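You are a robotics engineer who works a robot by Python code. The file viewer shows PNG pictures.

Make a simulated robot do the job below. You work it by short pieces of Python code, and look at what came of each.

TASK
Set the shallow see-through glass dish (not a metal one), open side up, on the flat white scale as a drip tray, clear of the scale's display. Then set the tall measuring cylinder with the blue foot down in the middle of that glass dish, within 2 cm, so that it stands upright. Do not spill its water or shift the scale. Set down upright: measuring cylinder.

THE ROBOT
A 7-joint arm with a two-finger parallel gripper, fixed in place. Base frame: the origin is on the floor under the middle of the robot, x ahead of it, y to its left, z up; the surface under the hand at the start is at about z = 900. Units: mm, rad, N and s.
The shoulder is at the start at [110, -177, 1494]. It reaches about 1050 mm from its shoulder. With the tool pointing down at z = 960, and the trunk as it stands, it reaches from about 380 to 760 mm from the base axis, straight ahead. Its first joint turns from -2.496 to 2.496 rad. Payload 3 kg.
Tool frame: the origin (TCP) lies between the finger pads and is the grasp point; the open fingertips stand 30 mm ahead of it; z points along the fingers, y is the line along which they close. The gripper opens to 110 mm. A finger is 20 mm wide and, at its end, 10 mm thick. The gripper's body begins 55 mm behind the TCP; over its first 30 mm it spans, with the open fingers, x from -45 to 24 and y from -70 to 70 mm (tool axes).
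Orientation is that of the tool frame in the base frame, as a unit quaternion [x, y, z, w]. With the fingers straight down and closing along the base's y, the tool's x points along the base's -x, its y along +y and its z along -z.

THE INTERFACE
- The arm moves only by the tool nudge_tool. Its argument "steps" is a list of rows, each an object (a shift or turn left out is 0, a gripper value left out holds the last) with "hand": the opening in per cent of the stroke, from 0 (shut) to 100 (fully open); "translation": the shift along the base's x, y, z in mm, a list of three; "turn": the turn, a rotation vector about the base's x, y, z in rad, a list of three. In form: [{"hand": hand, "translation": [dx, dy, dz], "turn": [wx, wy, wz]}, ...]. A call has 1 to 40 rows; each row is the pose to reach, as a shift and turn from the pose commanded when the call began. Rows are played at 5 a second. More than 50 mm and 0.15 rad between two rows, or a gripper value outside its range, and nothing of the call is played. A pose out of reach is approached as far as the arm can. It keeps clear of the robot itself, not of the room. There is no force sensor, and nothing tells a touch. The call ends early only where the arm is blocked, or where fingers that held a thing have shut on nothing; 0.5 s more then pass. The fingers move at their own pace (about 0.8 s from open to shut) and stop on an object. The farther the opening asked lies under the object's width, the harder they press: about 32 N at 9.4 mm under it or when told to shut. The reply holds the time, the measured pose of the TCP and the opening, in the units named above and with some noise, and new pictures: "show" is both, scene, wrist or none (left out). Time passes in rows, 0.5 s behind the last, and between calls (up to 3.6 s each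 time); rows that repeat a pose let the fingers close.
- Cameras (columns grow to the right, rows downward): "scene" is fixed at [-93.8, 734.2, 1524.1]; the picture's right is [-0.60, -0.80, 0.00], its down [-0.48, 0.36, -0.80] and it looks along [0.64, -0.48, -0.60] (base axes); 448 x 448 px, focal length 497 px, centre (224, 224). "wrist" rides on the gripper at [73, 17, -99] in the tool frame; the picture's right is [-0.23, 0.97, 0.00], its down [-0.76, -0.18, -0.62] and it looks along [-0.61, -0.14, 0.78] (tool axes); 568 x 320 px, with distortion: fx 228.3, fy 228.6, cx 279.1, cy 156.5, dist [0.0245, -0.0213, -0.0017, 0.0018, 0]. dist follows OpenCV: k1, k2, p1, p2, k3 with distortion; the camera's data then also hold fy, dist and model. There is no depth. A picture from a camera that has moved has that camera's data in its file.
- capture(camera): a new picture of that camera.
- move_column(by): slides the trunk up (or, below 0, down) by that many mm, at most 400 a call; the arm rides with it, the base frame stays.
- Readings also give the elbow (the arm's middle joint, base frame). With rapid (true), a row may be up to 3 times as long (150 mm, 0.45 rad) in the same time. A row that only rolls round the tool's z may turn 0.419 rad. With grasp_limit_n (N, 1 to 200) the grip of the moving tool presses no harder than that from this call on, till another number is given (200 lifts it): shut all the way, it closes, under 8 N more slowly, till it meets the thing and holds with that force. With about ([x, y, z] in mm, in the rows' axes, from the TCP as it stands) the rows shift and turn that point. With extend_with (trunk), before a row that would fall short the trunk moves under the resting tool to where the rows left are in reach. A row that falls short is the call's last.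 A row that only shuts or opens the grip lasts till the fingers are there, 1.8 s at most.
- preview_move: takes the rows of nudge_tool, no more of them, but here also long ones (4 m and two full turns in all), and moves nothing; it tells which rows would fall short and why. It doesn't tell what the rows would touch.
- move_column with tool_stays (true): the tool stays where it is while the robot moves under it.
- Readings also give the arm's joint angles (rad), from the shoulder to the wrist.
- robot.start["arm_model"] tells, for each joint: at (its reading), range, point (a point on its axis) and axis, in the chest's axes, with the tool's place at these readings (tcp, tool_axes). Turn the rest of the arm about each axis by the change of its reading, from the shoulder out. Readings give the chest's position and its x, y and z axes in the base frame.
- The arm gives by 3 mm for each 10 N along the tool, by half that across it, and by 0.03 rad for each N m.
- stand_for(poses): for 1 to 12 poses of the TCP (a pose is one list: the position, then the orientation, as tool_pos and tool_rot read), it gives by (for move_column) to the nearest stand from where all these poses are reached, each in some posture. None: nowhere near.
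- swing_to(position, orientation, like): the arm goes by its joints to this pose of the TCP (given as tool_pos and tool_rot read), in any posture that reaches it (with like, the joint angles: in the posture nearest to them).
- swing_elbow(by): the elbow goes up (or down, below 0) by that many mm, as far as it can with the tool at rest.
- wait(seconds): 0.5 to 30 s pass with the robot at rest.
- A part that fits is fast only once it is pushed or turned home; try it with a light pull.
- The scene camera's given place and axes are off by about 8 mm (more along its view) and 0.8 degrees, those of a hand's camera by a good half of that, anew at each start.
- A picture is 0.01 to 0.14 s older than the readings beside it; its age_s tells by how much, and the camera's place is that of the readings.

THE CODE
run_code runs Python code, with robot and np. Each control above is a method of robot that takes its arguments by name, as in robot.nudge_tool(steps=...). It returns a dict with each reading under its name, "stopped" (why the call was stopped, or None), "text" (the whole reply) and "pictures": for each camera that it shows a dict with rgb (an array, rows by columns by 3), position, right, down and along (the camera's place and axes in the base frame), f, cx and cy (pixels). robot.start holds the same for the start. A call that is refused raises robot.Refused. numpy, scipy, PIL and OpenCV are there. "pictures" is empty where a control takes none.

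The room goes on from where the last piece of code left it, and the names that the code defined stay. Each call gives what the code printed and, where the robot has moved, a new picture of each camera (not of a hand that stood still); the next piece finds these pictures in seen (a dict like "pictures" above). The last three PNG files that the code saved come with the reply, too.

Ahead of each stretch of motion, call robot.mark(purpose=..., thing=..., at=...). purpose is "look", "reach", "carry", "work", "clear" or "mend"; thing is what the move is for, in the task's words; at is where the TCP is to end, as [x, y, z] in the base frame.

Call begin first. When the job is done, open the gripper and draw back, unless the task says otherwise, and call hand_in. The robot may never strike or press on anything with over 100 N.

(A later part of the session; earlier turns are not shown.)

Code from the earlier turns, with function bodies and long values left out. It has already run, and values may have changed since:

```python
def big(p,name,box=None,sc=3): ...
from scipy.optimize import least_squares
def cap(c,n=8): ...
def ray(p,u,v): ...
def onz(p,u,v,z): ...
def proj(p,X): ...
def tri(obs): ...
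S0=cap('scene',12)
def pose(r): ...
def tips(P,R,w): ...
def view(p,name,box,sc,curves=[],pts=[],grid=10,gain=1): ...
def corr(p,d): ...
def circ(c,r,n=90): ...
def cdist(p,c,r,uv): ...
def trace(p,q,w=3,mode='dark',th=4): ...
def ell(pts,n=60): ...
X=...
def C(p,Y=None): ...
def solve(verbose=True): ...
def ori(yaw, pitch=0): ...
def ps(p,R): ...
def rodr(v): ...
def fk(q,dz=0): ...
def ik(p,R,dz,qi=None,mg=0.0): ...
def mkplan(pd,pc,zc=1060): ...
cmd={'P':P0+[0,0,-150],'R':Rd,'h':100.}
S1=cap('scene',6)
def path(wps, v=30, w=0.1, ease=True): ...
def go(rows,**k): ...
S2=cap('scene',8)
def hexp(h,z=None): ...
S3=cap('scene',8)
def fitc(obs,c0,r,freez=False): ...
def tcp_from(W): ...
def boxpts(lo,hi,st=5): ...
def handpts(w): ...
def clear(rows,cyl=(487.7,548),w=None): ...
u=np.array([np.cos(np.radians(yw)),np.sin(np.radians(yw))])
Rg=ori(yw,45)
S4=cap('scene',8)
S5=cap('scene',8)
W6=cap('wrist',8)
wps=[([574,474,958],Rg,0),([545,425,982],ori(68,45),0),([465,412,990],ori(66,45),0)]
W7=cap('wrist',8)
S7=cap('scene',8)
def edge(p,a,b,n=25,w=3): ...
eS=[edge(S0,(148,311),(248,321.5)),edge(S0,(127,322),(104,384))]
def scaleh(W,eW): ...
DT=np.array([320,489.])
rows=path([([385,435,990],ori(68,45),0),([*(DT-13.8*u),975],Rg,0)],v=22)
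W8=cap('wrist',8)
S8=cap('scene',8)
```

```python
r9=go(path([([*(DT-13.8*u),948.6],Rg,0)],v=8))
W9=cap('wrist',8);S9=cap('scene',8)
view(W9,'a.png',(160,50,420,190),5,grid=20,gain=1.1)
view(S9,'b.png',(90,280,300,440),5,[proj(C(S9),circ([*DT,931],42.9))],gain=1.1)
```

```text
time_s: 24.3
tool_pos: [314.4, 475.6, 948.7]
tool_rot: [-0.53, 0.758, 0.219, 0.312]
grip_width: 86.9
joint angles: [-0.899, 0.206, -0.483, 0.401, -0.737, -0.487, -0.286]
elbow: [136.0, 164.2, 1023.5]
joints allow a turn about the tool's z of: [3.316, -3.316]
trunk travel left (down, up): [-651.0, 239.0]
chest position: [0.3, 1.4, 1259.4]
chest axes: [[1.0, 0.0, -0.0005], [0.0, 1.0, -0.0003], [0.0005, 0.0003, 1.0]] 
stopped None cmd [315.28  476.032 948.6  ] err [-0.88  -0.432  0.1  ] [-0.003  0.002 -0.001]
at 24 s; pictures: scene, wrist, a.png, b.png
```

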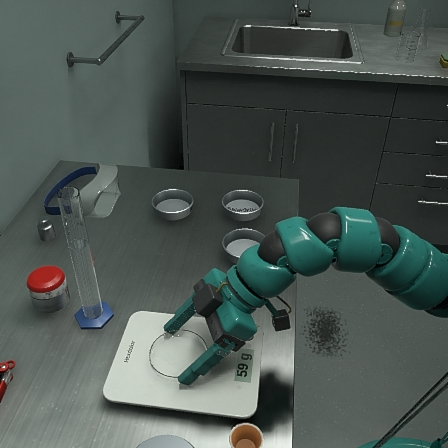

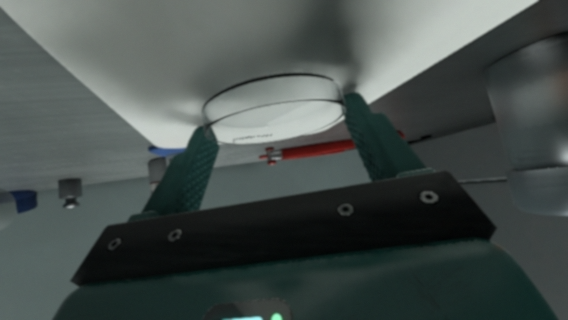

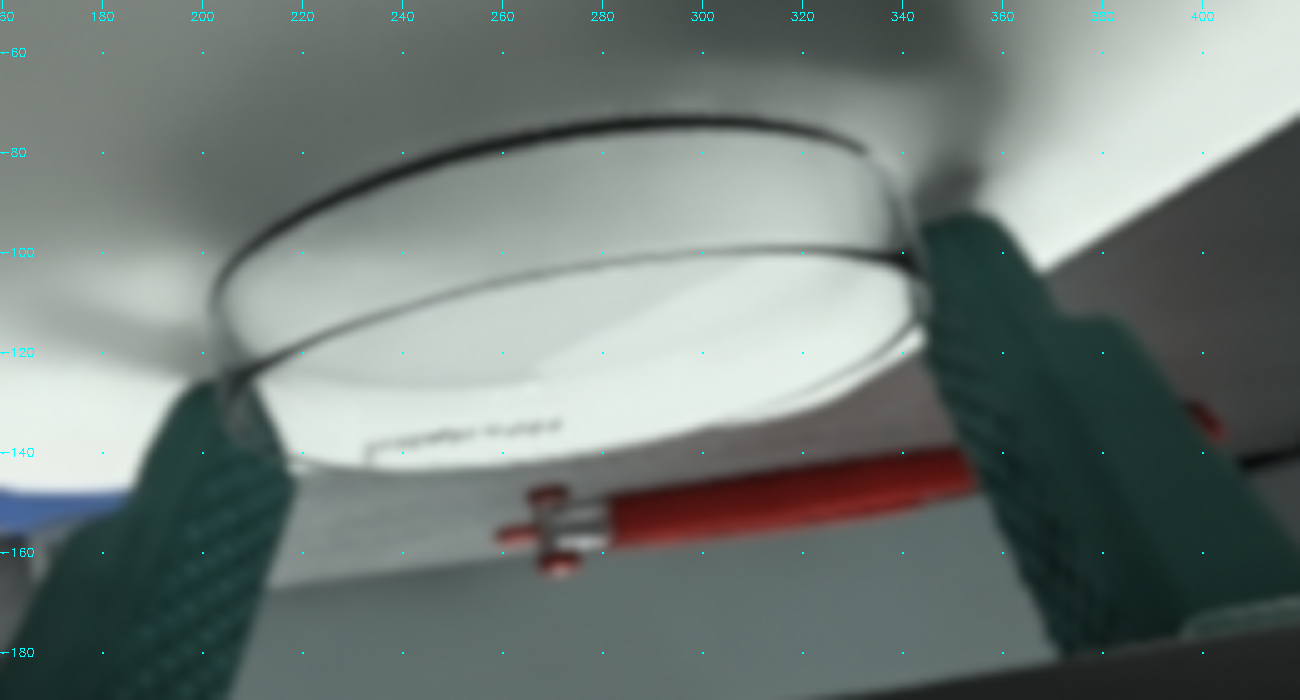

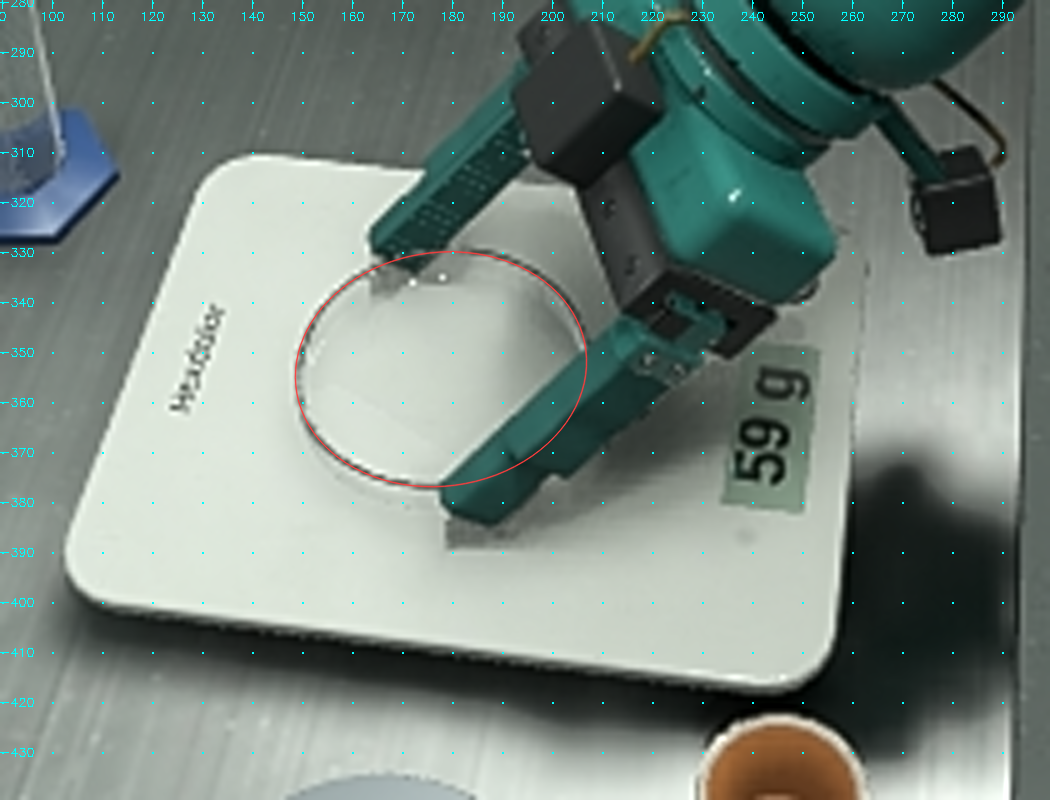

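```python
CY=X['hex'][:2].copy();yc=65;uc=np.array([np.cos(np.radians(yc)),np.sin(np.radians(yc))]);Rc=ori(yc,80);ZG=1070
wps=[([315,473,985],ori(70,47),98),([375,452,1050],ori(68,66),85),([*(CY-85*uc),ZG],Rc,70)]
h0=cmd['h'];cmd['h']=98;rows=path(wps,v=26,w=.09);print(clear(rows))
more=[path([(p,R,70)])[-1] for p,R in[([*CY,ZG],Rc),([*CY,ZG+60],Rc),([*DT,ZG+60],ori(70,80)),([*DT,ZG+18],ori(70,80)),([*(DT-90*u),ZG+40],ori(70,80))]];cmd['h']=h0
print(robot.preview_move(steps=rows+more)['text'])
```

```text
[[ 315.2  475.9  952.5  106.9   95.4  181.9  924.2]
 [ 315.1  475.2  963.2  107.3   99.8  182.3  935.1]
 [ 315.   473.8  978.4  107.9  107.7  183.   950.5]
 [ 316.5  471.1  994.8  108.   117.8  184.2  967.4]
 [ 326.4  465.3 1012.8  103.8  125.7  182.8  986.5]
 [ 343.9  458.2 1030.2   96.6  132.9  179.9  992.9]
 [ 364.4  452.9 1044.4   88.8  139.9  176.3  994.6]
 [ 383.5  452.4 1053.8   80.6  144.3  168.8  994.1]
 [ 402.9  455.3 1061.    70.9  147.2  159.7  993.2]
 [ 421.5  460.2 1066.    61.3  149.2  150.6  991.7]
 [ 437.2  465.4 1068.7   54.5  150.6  142.7  989.6]
 [ 447.9  469.4 1069.8   51.1  151.2  137.2  987.6]
 [ 451.8  471.  1070.    50.1  151.4  135.1  986.8]]
every row is in reach
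at 24 s; pictures: scene, wrist
```

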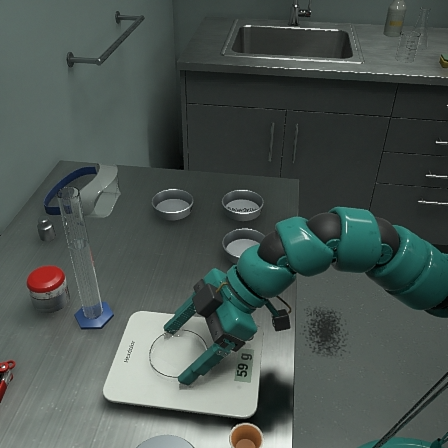

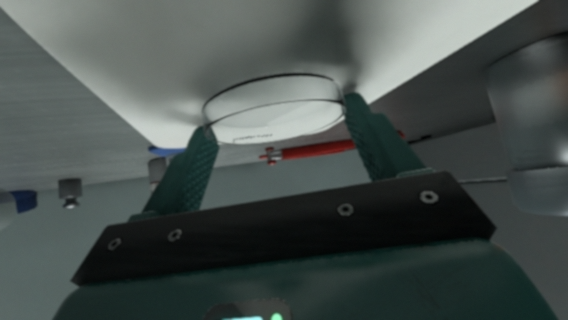

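```python
robot.mark(purpose='clear',thing='shallow glass dish',at=cmd['P'].tolist())
r=go([dict(hand=98.)])
assert r['grip_width']>100
robot.mark(purpose='reach',thing='measuring cylinder',at=[*map(float,CY),ZG])
r10=go(rows)
W10=cap('wrist',8);S10=cap('scene',10)
def cylcurves(p,c,z0=901): return [proj(C(p),circ([*c,z],15.5)) for z in(z0+10,z0+153,z0+200,z0+245)]
view(W10,'a.png',(130,0,450,220),4,cylcurves(W10,CY)[1:],grid=20,gain=1.5)
view(S10,'b.png',(30,130,300,440),4,[proj(C(S10),circ([*DT,931],42.9)),proj(C(S10),hexp(X['hex']))]+cylcurves(S10,CY),grid=20,gain=1.1)
```

```text
time_s: 25.2
tool_pos: [314.0, 476.0, 948.7]
tool_rot: [-0.529, 0.758, 0.22, 0.312]
grip_width: 107.7
joint angles: [-0.899, 0.206, -0.483, 0.401, -0.737, -0.487, -0.284]
elbow: [136.0, 164.2, 1023.5]
joints allow a turn about the tool's z of: [3.316, -3.316]
trunk travel left (down, up): [-651.0, 239.0]
chest position: [0.3, 1.5, 1259.4]
chest axes: [[1.0, 0.0, -0.0005], [0.0, 1.0, -0.0004], [0.0005, 0.0004, 1.0]] 
stopped None cmd [315.28  476.032 948.6  ] err [-1.28  -0.032  0.1  ] [-0.001  0.004 -0.002]
time_s: 28.5
tool_pos: [452.8, 473.1, 1070.3]
tool_rot: [-0.411, 0.647, 0.347, 0.54]
grip_width: 76.9
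joint angles: [-0.656, 0.183, -0.494, 0.405, -0.328, -0.302, -0.562]
elbow: [205.7, 141.5, 1007.9]
joints allow a turn about the tool's z of: [3.665, -3.491]
trunk travel left (down, up): [-651.0, 239.0]
chest position: [2.0, -0.6, 1260.3]
chest axes: [[1.0, 0.0, -0.0009], [0.0, 1.0, -0.0002], [0.0009, 0.0002, 1.0]] 
stopped None cmd [ 451.781  470.954 1070.   ] err [1.019 2.146 0.3  ] [0.    0.005 0.002]
at 28 s; pictures: scene, wrist, a.png, b.png
```

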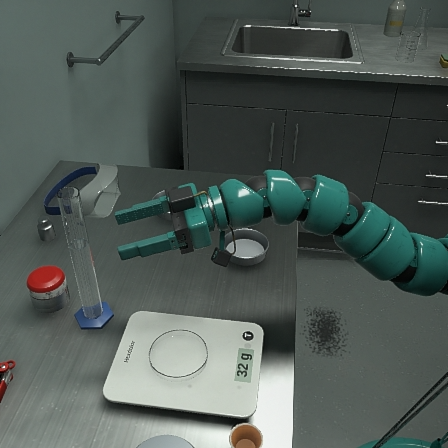

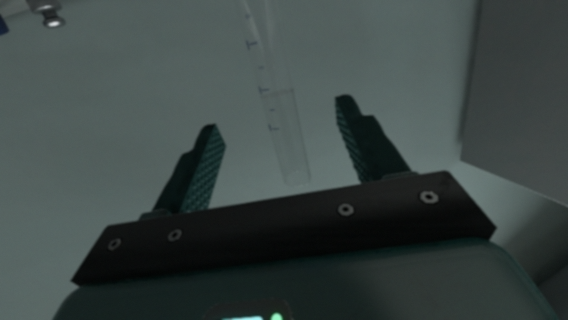

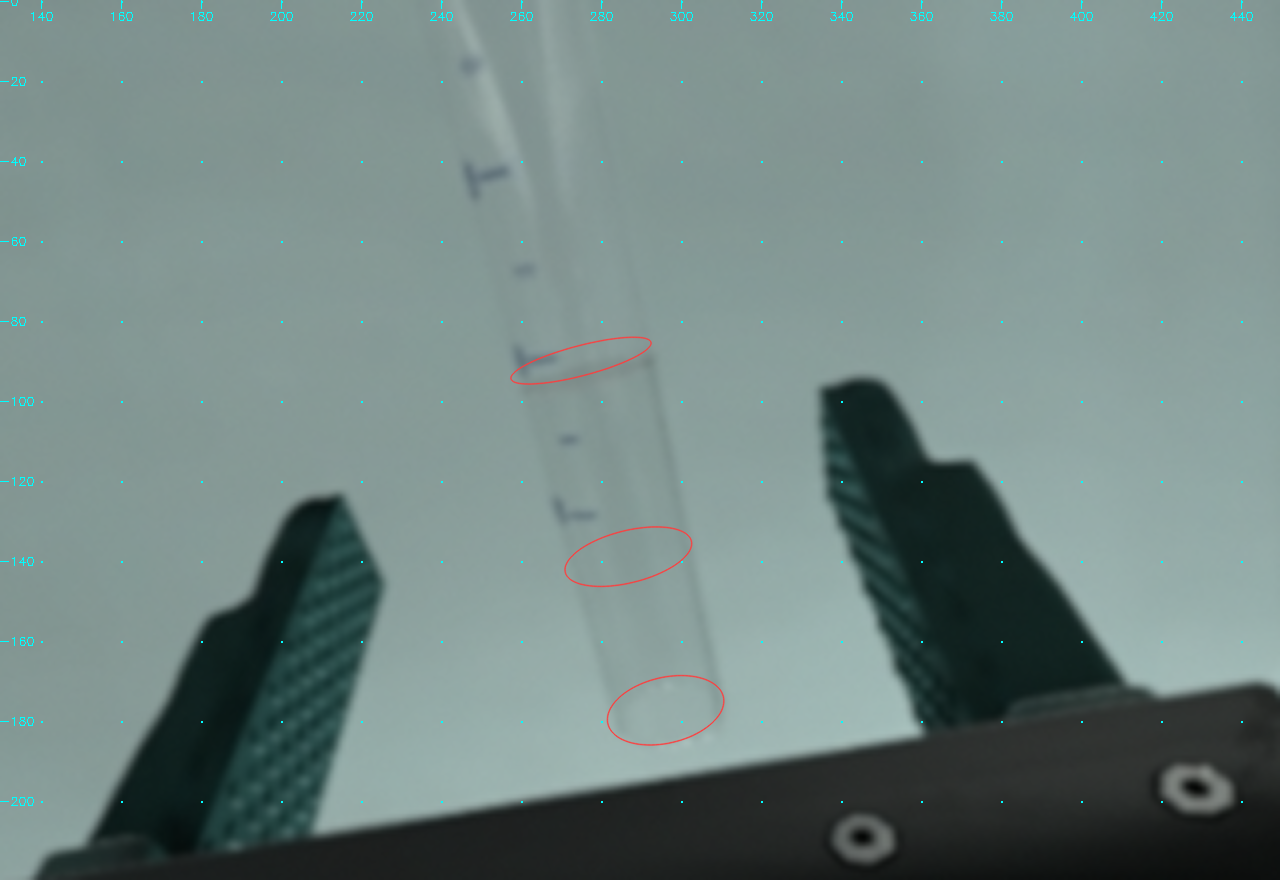

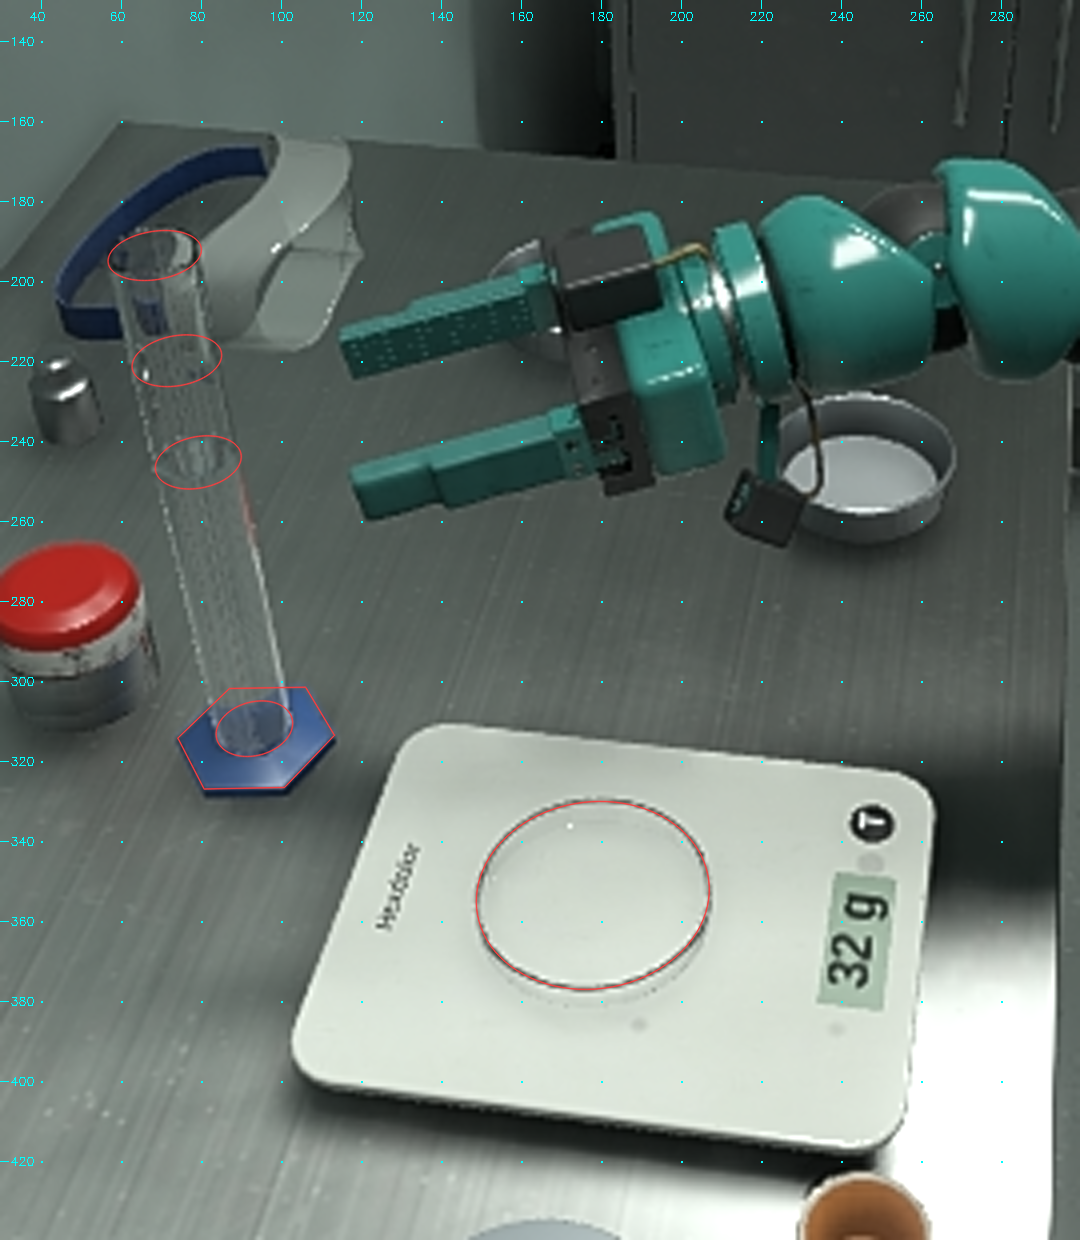

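```python
r11=go(path([([*(CY-[.5,1]),ZG],Rc,62)],v=14))
W11=cap('wrist',8);S11=cap('scene',8)
view(W11,'a.png',(130,0,450,220),3,cylcurves(W11,CY)[1:],grid=20,gain=1.5)
view(S11,'b.png',(20,160,200,340),5,[proj(C(S11),hexp(X['hex']))]+cylcurves(S11,CY),grid=20,gain=1.3)
```

```text
time_s: 30.9
tool_pos: [488.0, 546.7, 1069.6]
tool_rot: [-0.411, 0.648, 0.345, 0.541]
grip_width: 67.7
joint angles: [-0.552, 0.29, -0.426, 0.255, -0.351, -0.209, -0.197]
elbow: [284.0, 166.5, 1035.2]
joints allow a turn about the tool's z of: [3.142, -3.142]
trunk travel left (down, up): [-651.0, 239.0]
chest position: [2.4, -0.4, 1260.3]
chest axes: [[1.0, 0.0, -0.0012], [0.0, 1.0, -0.0004], [0.0012, 0.0004, 1.0]] 
stopped None cmd [ 487.203  546.99  1070.   ] err [ 0.797 -0.29  -0.4  ] [-0.002  0.004 -0.002]
at 31 s; pictures: scene, wrist, a.png, b.png
```

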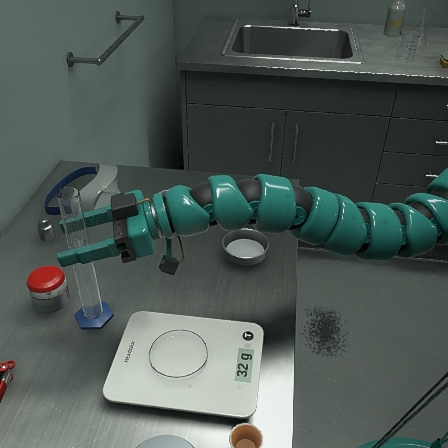

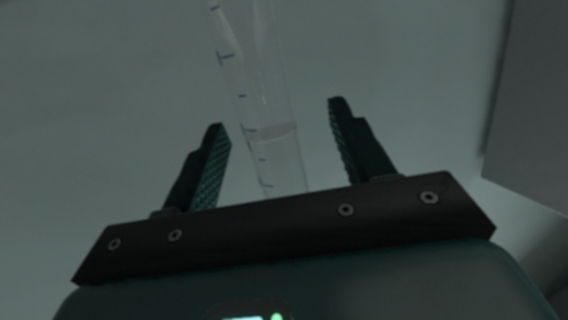

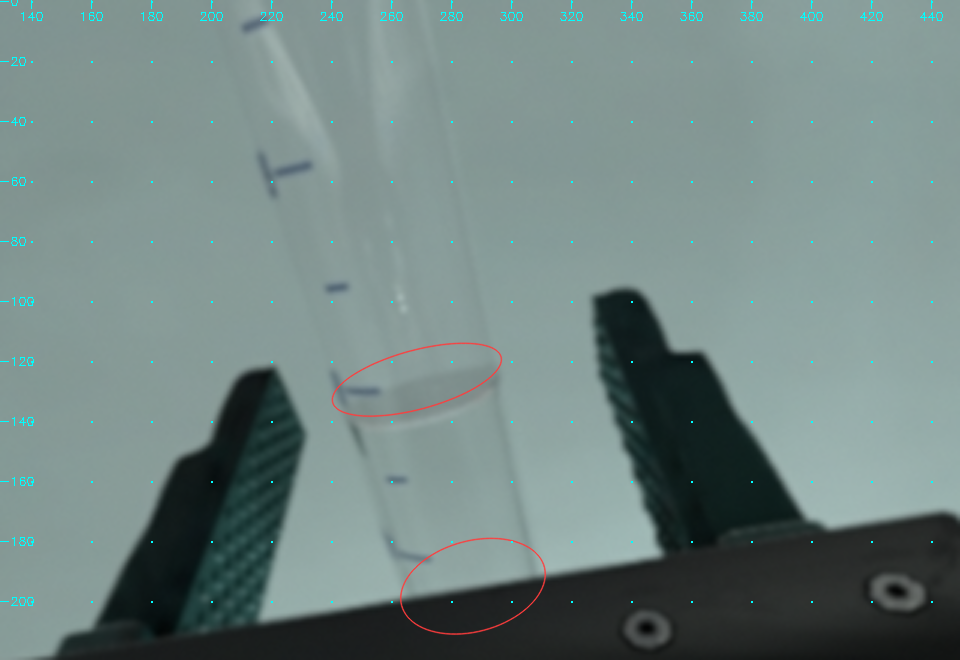

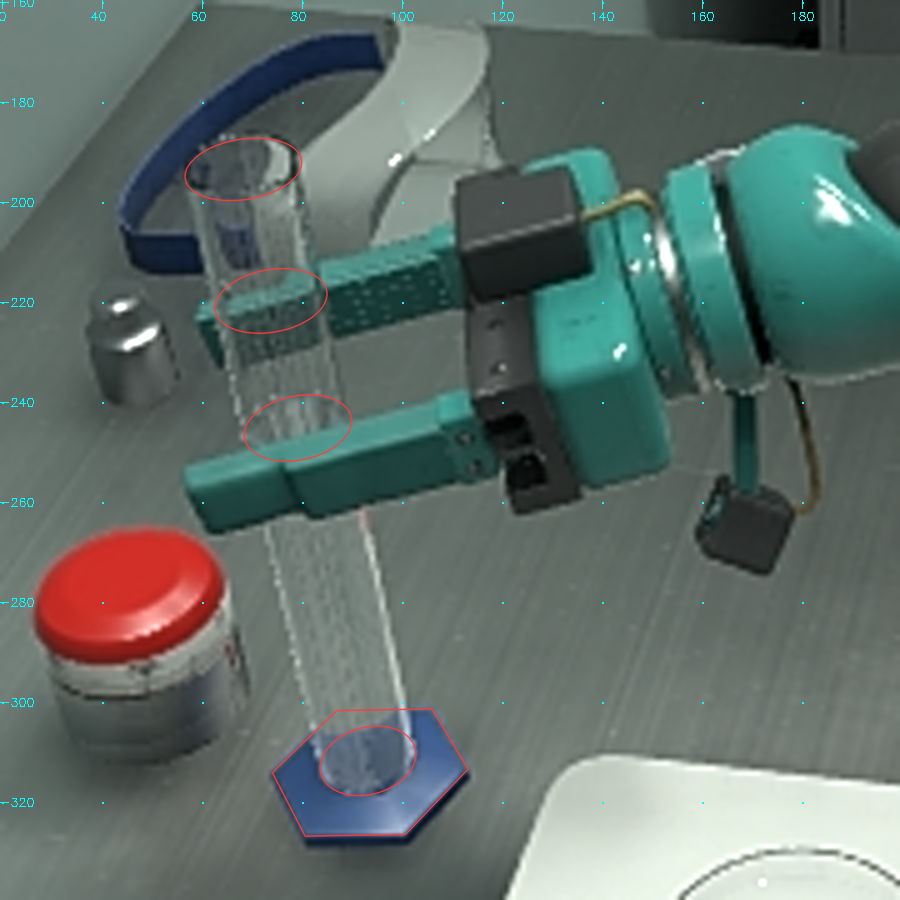

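```python
r12=go([dict(hand=0.)],grasp_limit_n=20)
W12=cap('wrist',8);S12=cap('scene',8)
dd=trace(S10,proj(C(S10),circ([*DT,931],42.9,60)),2);DC,e=fitc([(S10,dd)],[*DT,931],42.9);print(DC,e)
view(S12,'b.png',(20,160,200,340),5,[proj(C(S12),hexp(X['hex']))]+cylcurves(S12,CY),grid=20,gain=1.3)
Rp=ori(70,80);P=cmd['P']
rows=path([(P+[-1,-1,35],Rc,0),(P+[-45,-15,58],ori(66,80),0),([350,499,ZG+58],ori(69,80),0),([*(DC-[0,.7]),ZG+46],Rp,0)],v=15)
print(len(rows),robot.preview_move(steps=rows)['text']);print(np.array([l['translation'] for l in rows]).round())
```

```text
time_s: 33.1
tool_pos: [486.6, 547.6, 1069.3]
tool_rot: [-0.41, 0.647, 0.346, 0.542]
grip_width: 29.6
joint angles: [-0.552, 0.288, -0.426, 0.255, -0.351, -0.209, -0.197]
elbow: [283.3, 164.7, 1033.9]
joints allow a turn about the tool's z of: [3.142, -3.142]
trunk travel left (down, up): [-651.0, 239.0]
chest position: [2.4, -0.3, 1260.2]
chest axes: [[1.0, 0.0, -0.0012], [0.0, 1.0, -0.0005], [0.0012, 0.0005, 1.0]] 
stopped None cmd [ 487.203  546.99  1070.   ] err [-0.603  0.61  -0.7  ] [ 0.002  0.003 -0.002]
[319.927 488.836] 0.2900995311554391
22 every row is in reach
[[  -0.   -0.    2.]
 [  -0.   -0.    6.]
 [  -0.   -0.   13.]
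 [  -0.   -0.   22.]
 [  -1.   -1.   30.]
 [  -2.   -1.   38.]
 [  -9.   -4.   46.]
 [ -23.   -8.   53.]
 [ -38.  -13.   57.]
 [ -52.  -17.   58.]
 [ -66.  -22.   58.]
 [ -80.  -27.   58.]
 [ -94.  -32.   58.]
 [-108.  -37.   58.]
 [-120.  -42.   58.]
 [-132.  -46.   58.]
 [-142.  -50.   58.]
 [-151.  -53.   55.]
 [-158.  -55.   51.]
 [-163.  -57.   48.]
 [-166.  -58.   47.]
 [-167.  -59.   46.]]
at 33 s; pictures: scene, wrist, b.png
```

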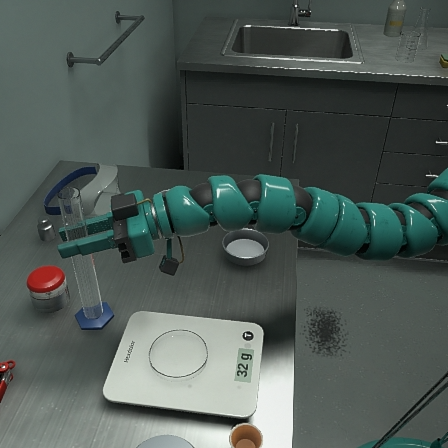

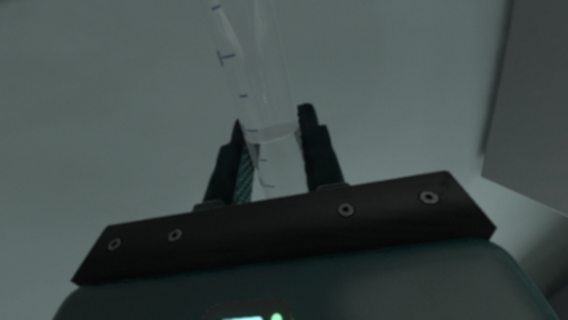

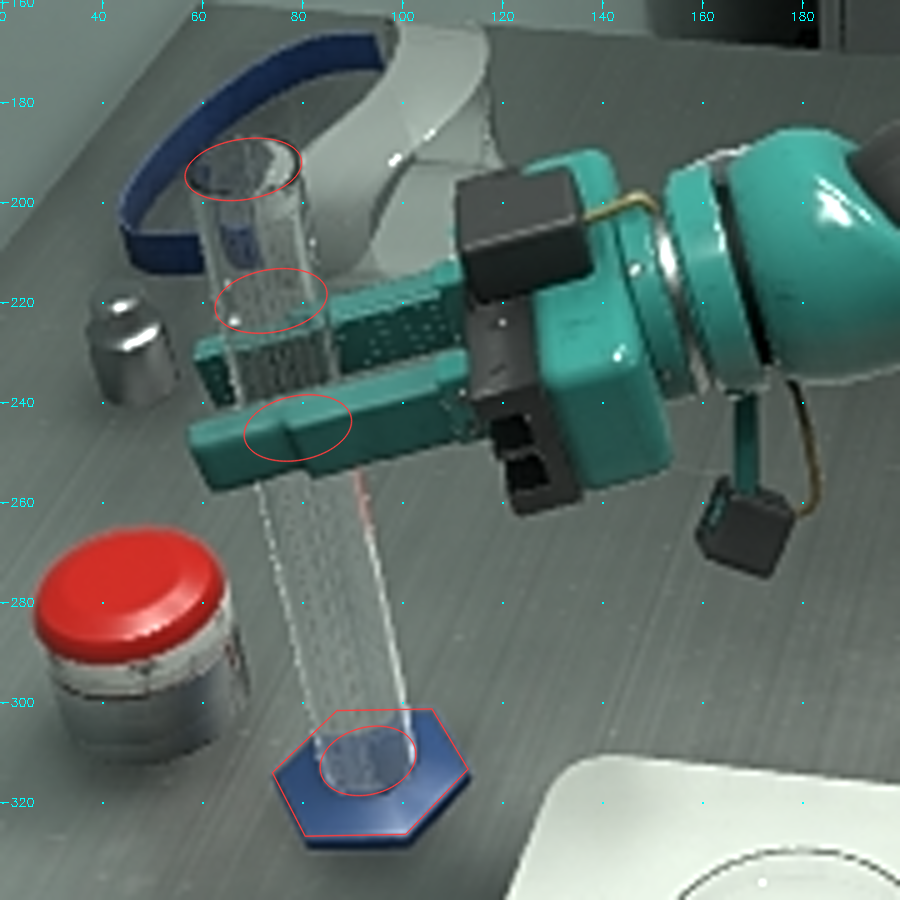

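```python
robot.mark(purpose='carry',thing='measuring cylinder',at=[*map(float,DC),ZG+19])
r13=go(rows)
W13=cap('wrist',8);S13=cap('scene',8)
hx=np.r_[DC,906+46,X['hex'][3],X['hex'][4]+np.radians(5)]
view(S13,'a.png',(130,290,270,390),8,[proj(C(S13),hexp(hx)),proj(C(S13),circ([*DC,931],42.9))],gain=1.1)
view(S13,'b.png',(110,150,280,390),4,cylcurves(S13,DC,947),gain=1.2,grid=20)
big(np.concatenate([W12['rgb'][:210,190:350],W13['rgb'][:210,190:350]],1),'c.png',None,3)
```

```text
time_s: 37.8
tool_pos: [318.5, 489.1, 1115.3]
tool_rot: [-0.441, 0.628, 0.369, 0.525]
grip_width: 29.6
joint angles: [-1.004, 0.188, -0.508, 0.473, -0.555, -0.344, -0.504]
elbow: [107.3, 151.3, 1036.7]
joints allow a turn about the tool's z of: [3.491, -3.665]
trunk travel left (down, up): [-651.0, 239.0]
chest position: [1.2, 0.8, 1261.6]
chest axes: [[1.0, -0.0001, -0.0006], [0.0001, 1.0, -0.0004], [0.0006, 0.0004, 1.0]] 
stopped None cmd [ 319.927  488.136 1116.   ] err [-1.427  0.964 -0.7  ] [-0.003  0.002  0.003]
at 38 s; pictures: scene, wrist, a.png, b.png, c.png
```

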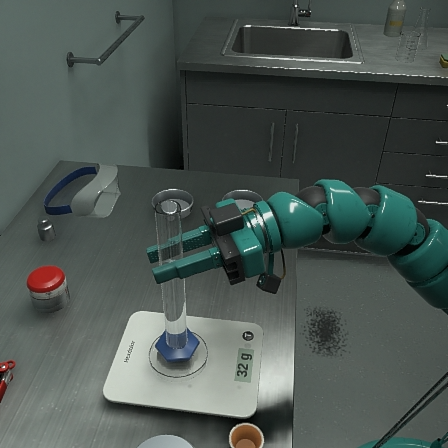

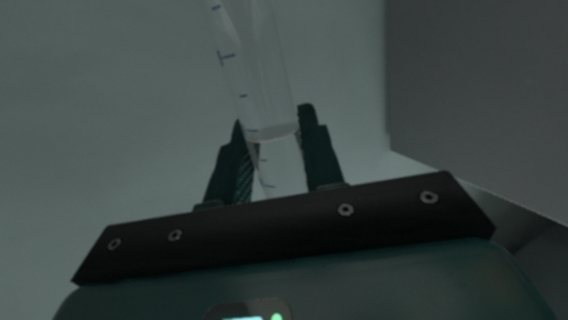

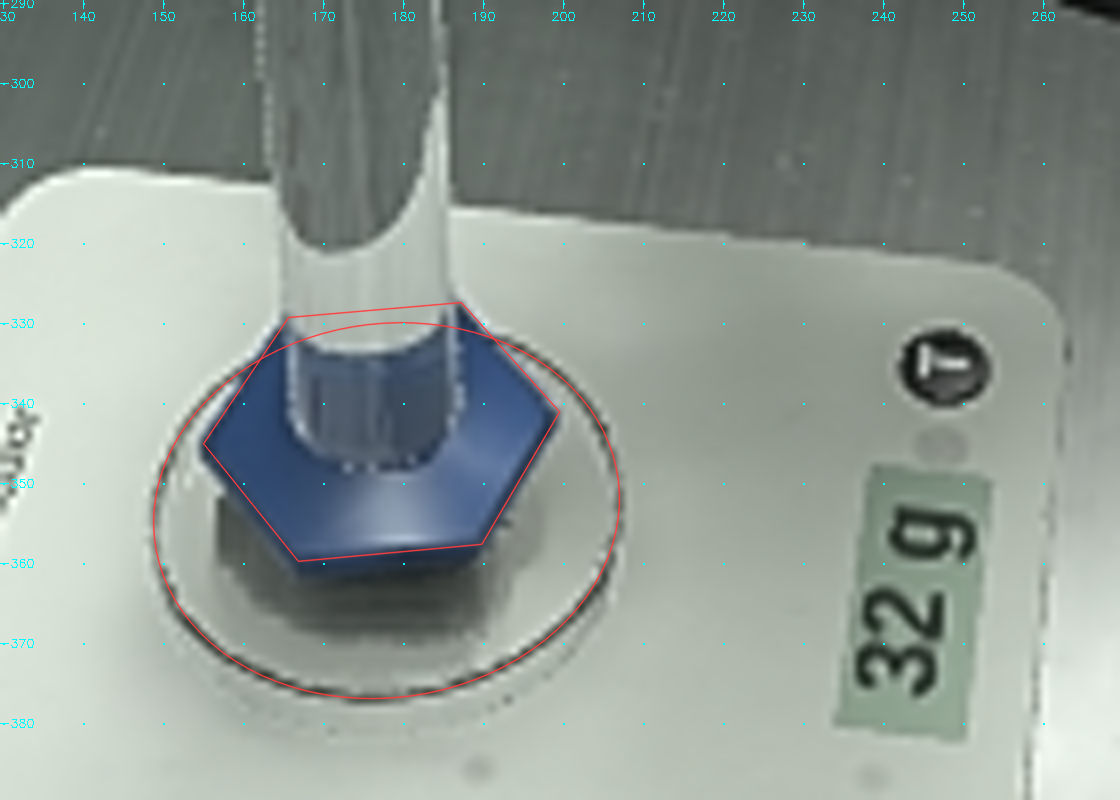

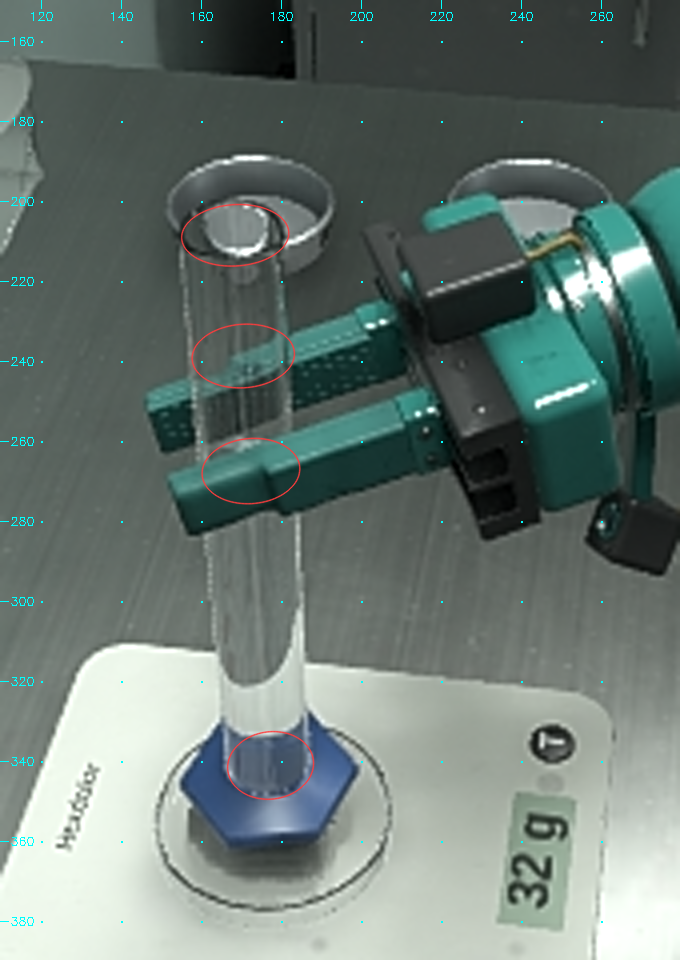

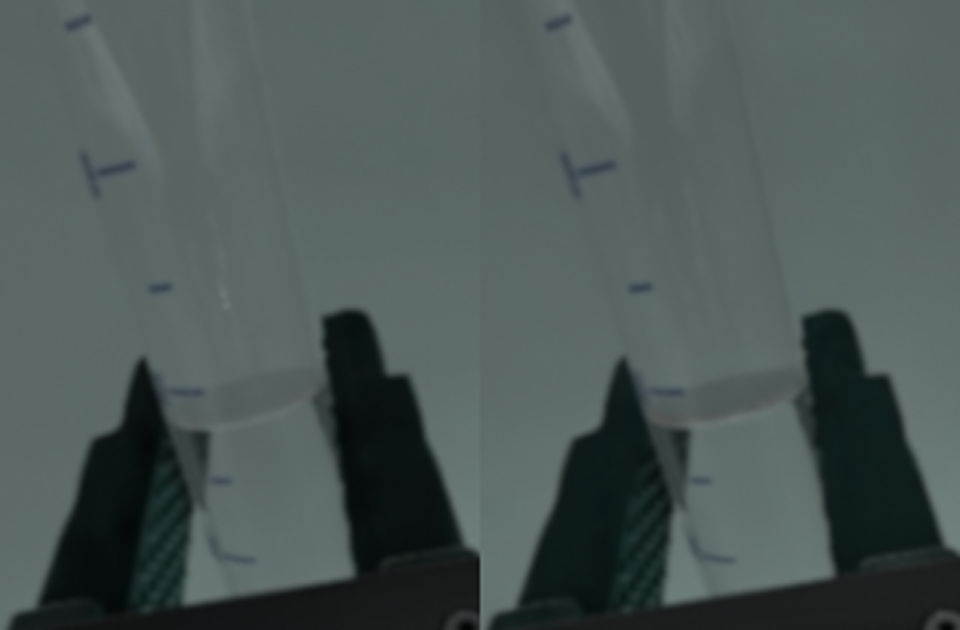

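```python
r14=go(path([([*(DC+[.3,-1]),ZG+19],Rp,0)],v=7))
S14=cap('scene',8);hx[2]=906+19
view(S14,'a.png',(130,290,270,390),8,[proj(C(S14),hexp(hx)),proj(C(S14),circ([*DC,931],42.9))],gain=1.1)
```

```text
time_s: 39.1
tool_pos: [319.2, 488.5, 1093.0]
tool_rot: [-0.439, 0.628, 0.369, 0.526]
grip_width: 29.6
joint angles: [-0.99, 0.169, -0.504, 0.466, -0.511, -0.323, -0.525]
elbow: [103.7, 142.3, 1019.0]
joints allow a turn about the tool's z of: [3.665, -3.665]
trunk travel left (down, up): [-651.0, 239.0]
chest position: [1.0, 0.5, 1261.7]
chest axes: [[1.0, 0.0, -0.0004], [0.0, 1.0, -0.0002], [0.0004, 0.0002, 1.0]] 
stopped None cmd [ 320.227  487.836 1089.   ] err [-1.027  0.664  4.   ] [-0.     0.002 -0.   ]
at 39 s; pictures: scene, wrist, a.png
```

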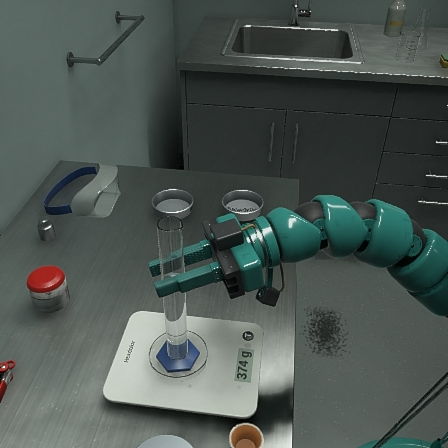

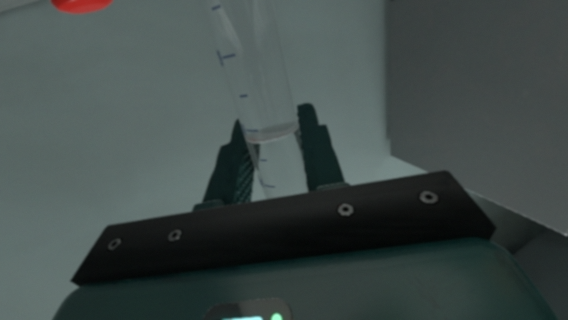

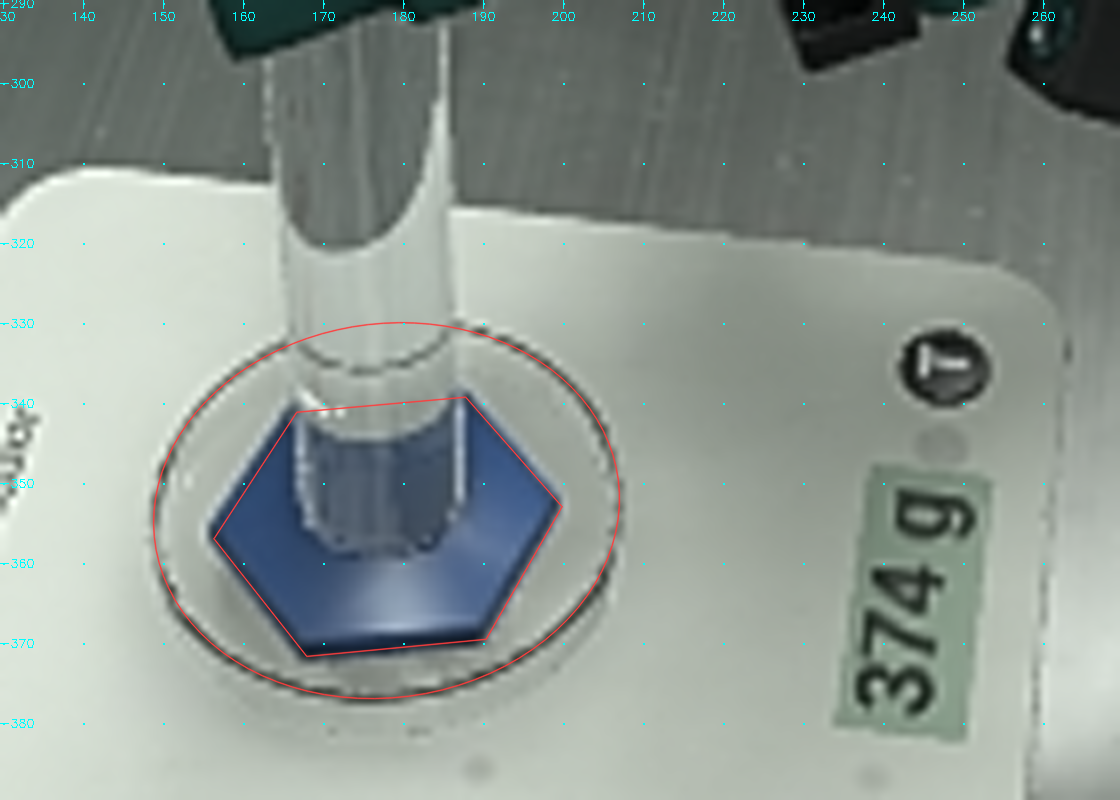

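```python
E=cmd['P']+np.r_[-105*u,30]
robot.mark(purpose='clear',thing='measuring cylinder',at=E.tolist())
r=go([dict(hand=75.)]);assert r['grip_width']>70
rows=path([(E,Rp,75)],v=18);t=robot.preview_move(steps=rows)['text'];print(t)
if t.startswith('every row'): r15=go(rows)
W15=cap('wrist',8);S15=cap('scene',10);hx[2]=906+22
view(S15,'a.png',(90,190,300,430),5,[proj(C(S15),hexp(hx)),proj(C(S15),circ([*DC,931],42.9))]+cylcurves(S15,DC,923),gain=1.1,grid=20)
view(W15,'b.png',(130,0,450,220),3,cylcurves(W15,DC,923)[1:],grid=20,gain=1.5)
big(np.clip(np.abs(S15['f32']-S0['f32'])*4,0,255).astype(np.uint8),'c.png',(0,140,310,448),3)
```

```text
time_s: 40.3
tool_pos: [318.5, 487.7, 1090.2]
tool_rot: [-0.438, 0.629, 0.369, 0.526]
grip_width: 82.3
joint angles: [-0.991, 0.168, -0.504, 0.466, -0.508, -0.319, -0.527]
elbow: [103.3, 142.0, 1020.0]
joints allow a turn about the tool's z of: [3.665, -3.665]
trunk travel left (down, up): [-651.0, 239.0]
chest position: [1.0, 0.6, 1261.6]
chest axes: [[1.0, 0.0, -0.0004], [0.0, 1.0, -0.0003], [0.0004, 0.0003, 1.0]] 
stopped None cmd [ 320.227  487.836 1089.   ] err [-1.727 -0.136  1.2  ] [ 0.     0.004 -0.002]
every row is in reach
time_s: 43.4
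tool_pos: [284.7, 388.9, 1119.6]
tool_rot: [-0.438, 0.628, 0.37, 0.526]
grip_width: 82.3
joint angles: [-1.347, 0.147, -0.468, 0.632, -0.586, -0.431, -0.684]
elbow: [47.2, 104.6, 1028.2]
joints allow a turn about the tool's z of: [0.175, -4.014]
trunk travel left (down, up): [-651.0, 239.0]
chest position: [0.7, 0.1, 1257.9]
chest axes: [[1.0, 0.0, -0.0002], [0.0, 1.0, 0.0], [0.0002, 0.0, 1.0]] 
stopped None cmd [ 284.315  389.168 1119.   ] err [ 0.385 -0.268  0.6  ] [ 0.002  0.003 -0.   ]
at 43 s; pictures: scene, wrist, a.png, b.png, c.png
```

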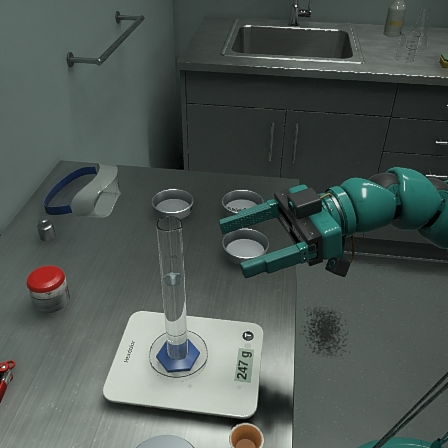

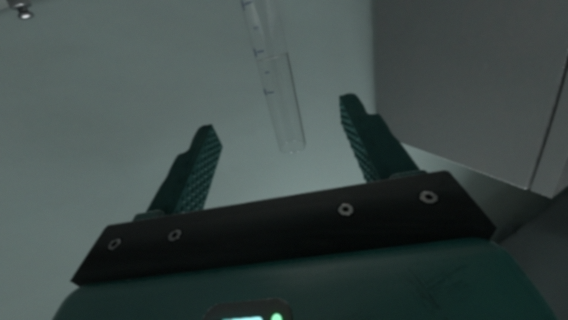

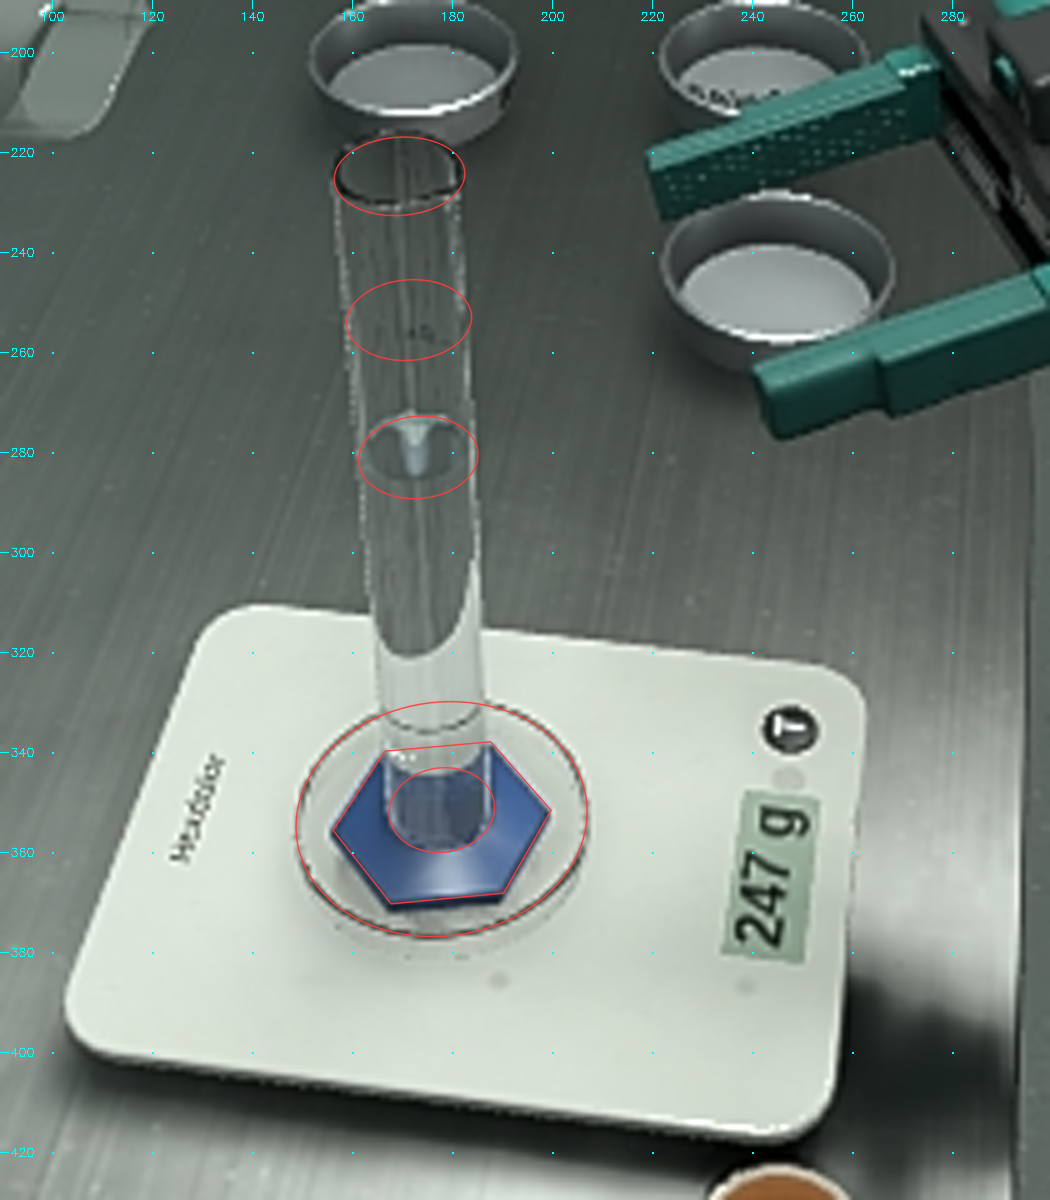

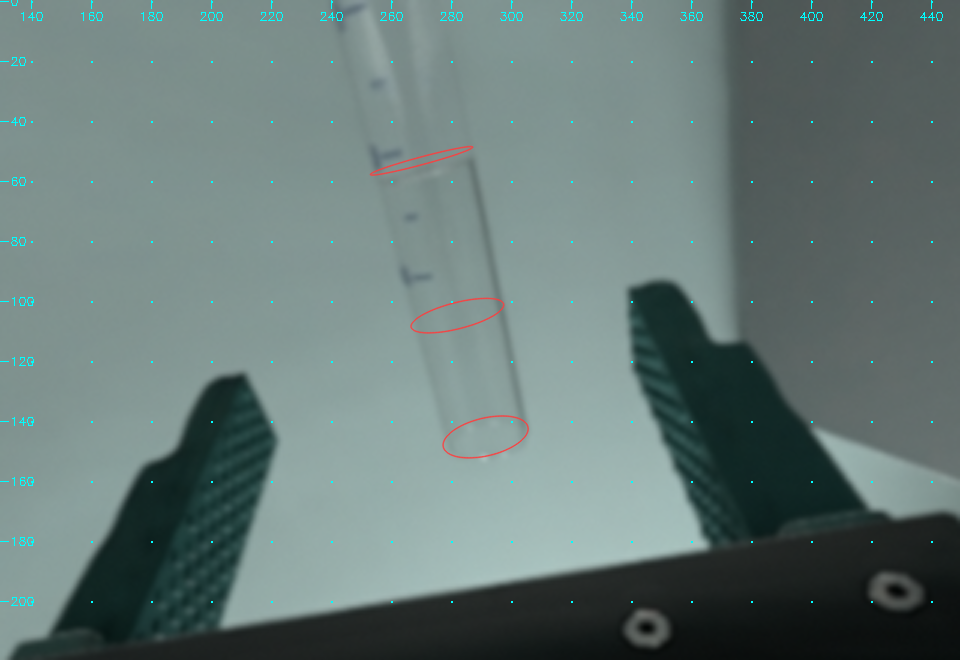

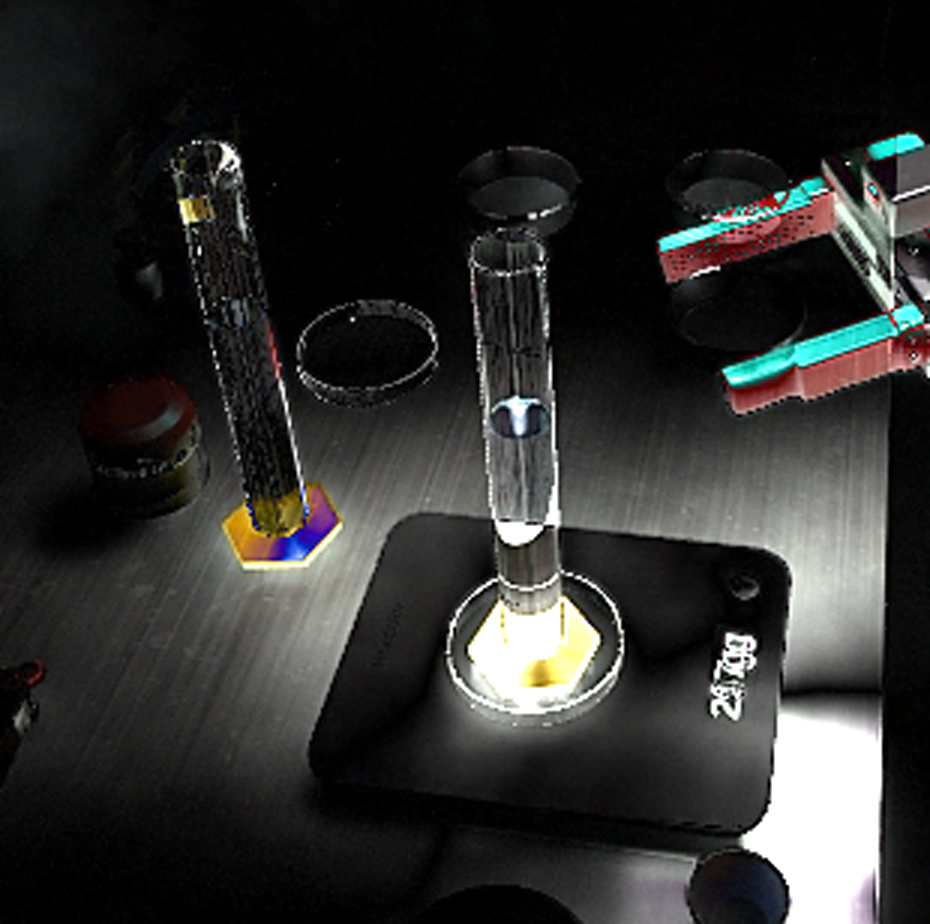

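```python
L=[S0,S1,S2,S3,S4,S5,S7,S9,S10,S12,S13,S15];ts=[0,2.4,6.8,8.9,12.7,14.2,20.1,24.3,28.5,33.1,37.8,43.4]
def nm(S,b): a=S['f32'][b].mean(2);return (a-a.mean())/a.std()
for t,S in zip(ts,L): print(t,[round(float(np.abs(nm(S,b)-nm(S0,b)).mean()),3) for b in(np.s_[292:297,38:58],np.s_[262:280,26:66])])
big(np.concatenate([S['rgb'][260:316,22:74] for S in(S0,S2,S7,S15)],1),'a.png',None,6)
```

```text
0 [0.0, 0.0]
2.4 [0.02, 0.252]
6.8 [0.02, 0.207]
8.9 [0.022, 0.207]
12.7 [0.025, 0.21]
14.2 [0.024, 0.214]
20.1 [0.024, 0.21]
24.3 [0.026, 0.211]
28.5 [0.024, 0.214]
33.1 [0.197, 0.222]
37.8 [0.189, 0.22]
43.4 [0.188, 0.219]
at 43 s; pictures: a.png
```

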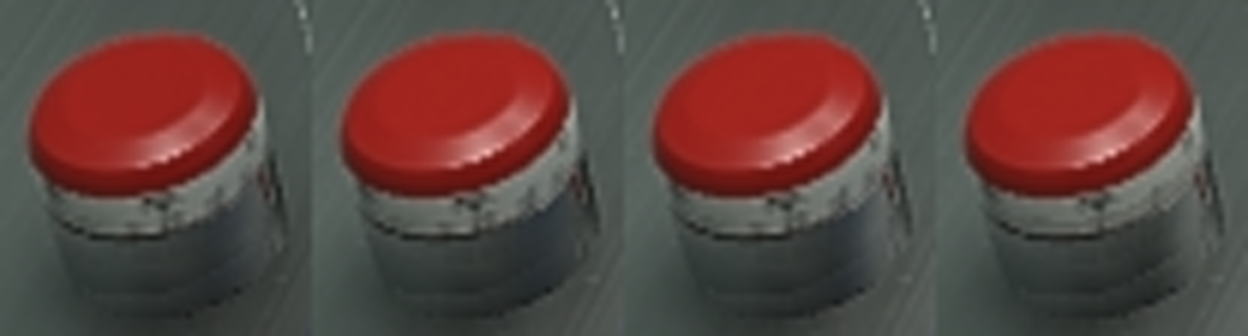

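Request:
hand_in()

```text
Handed in.
```

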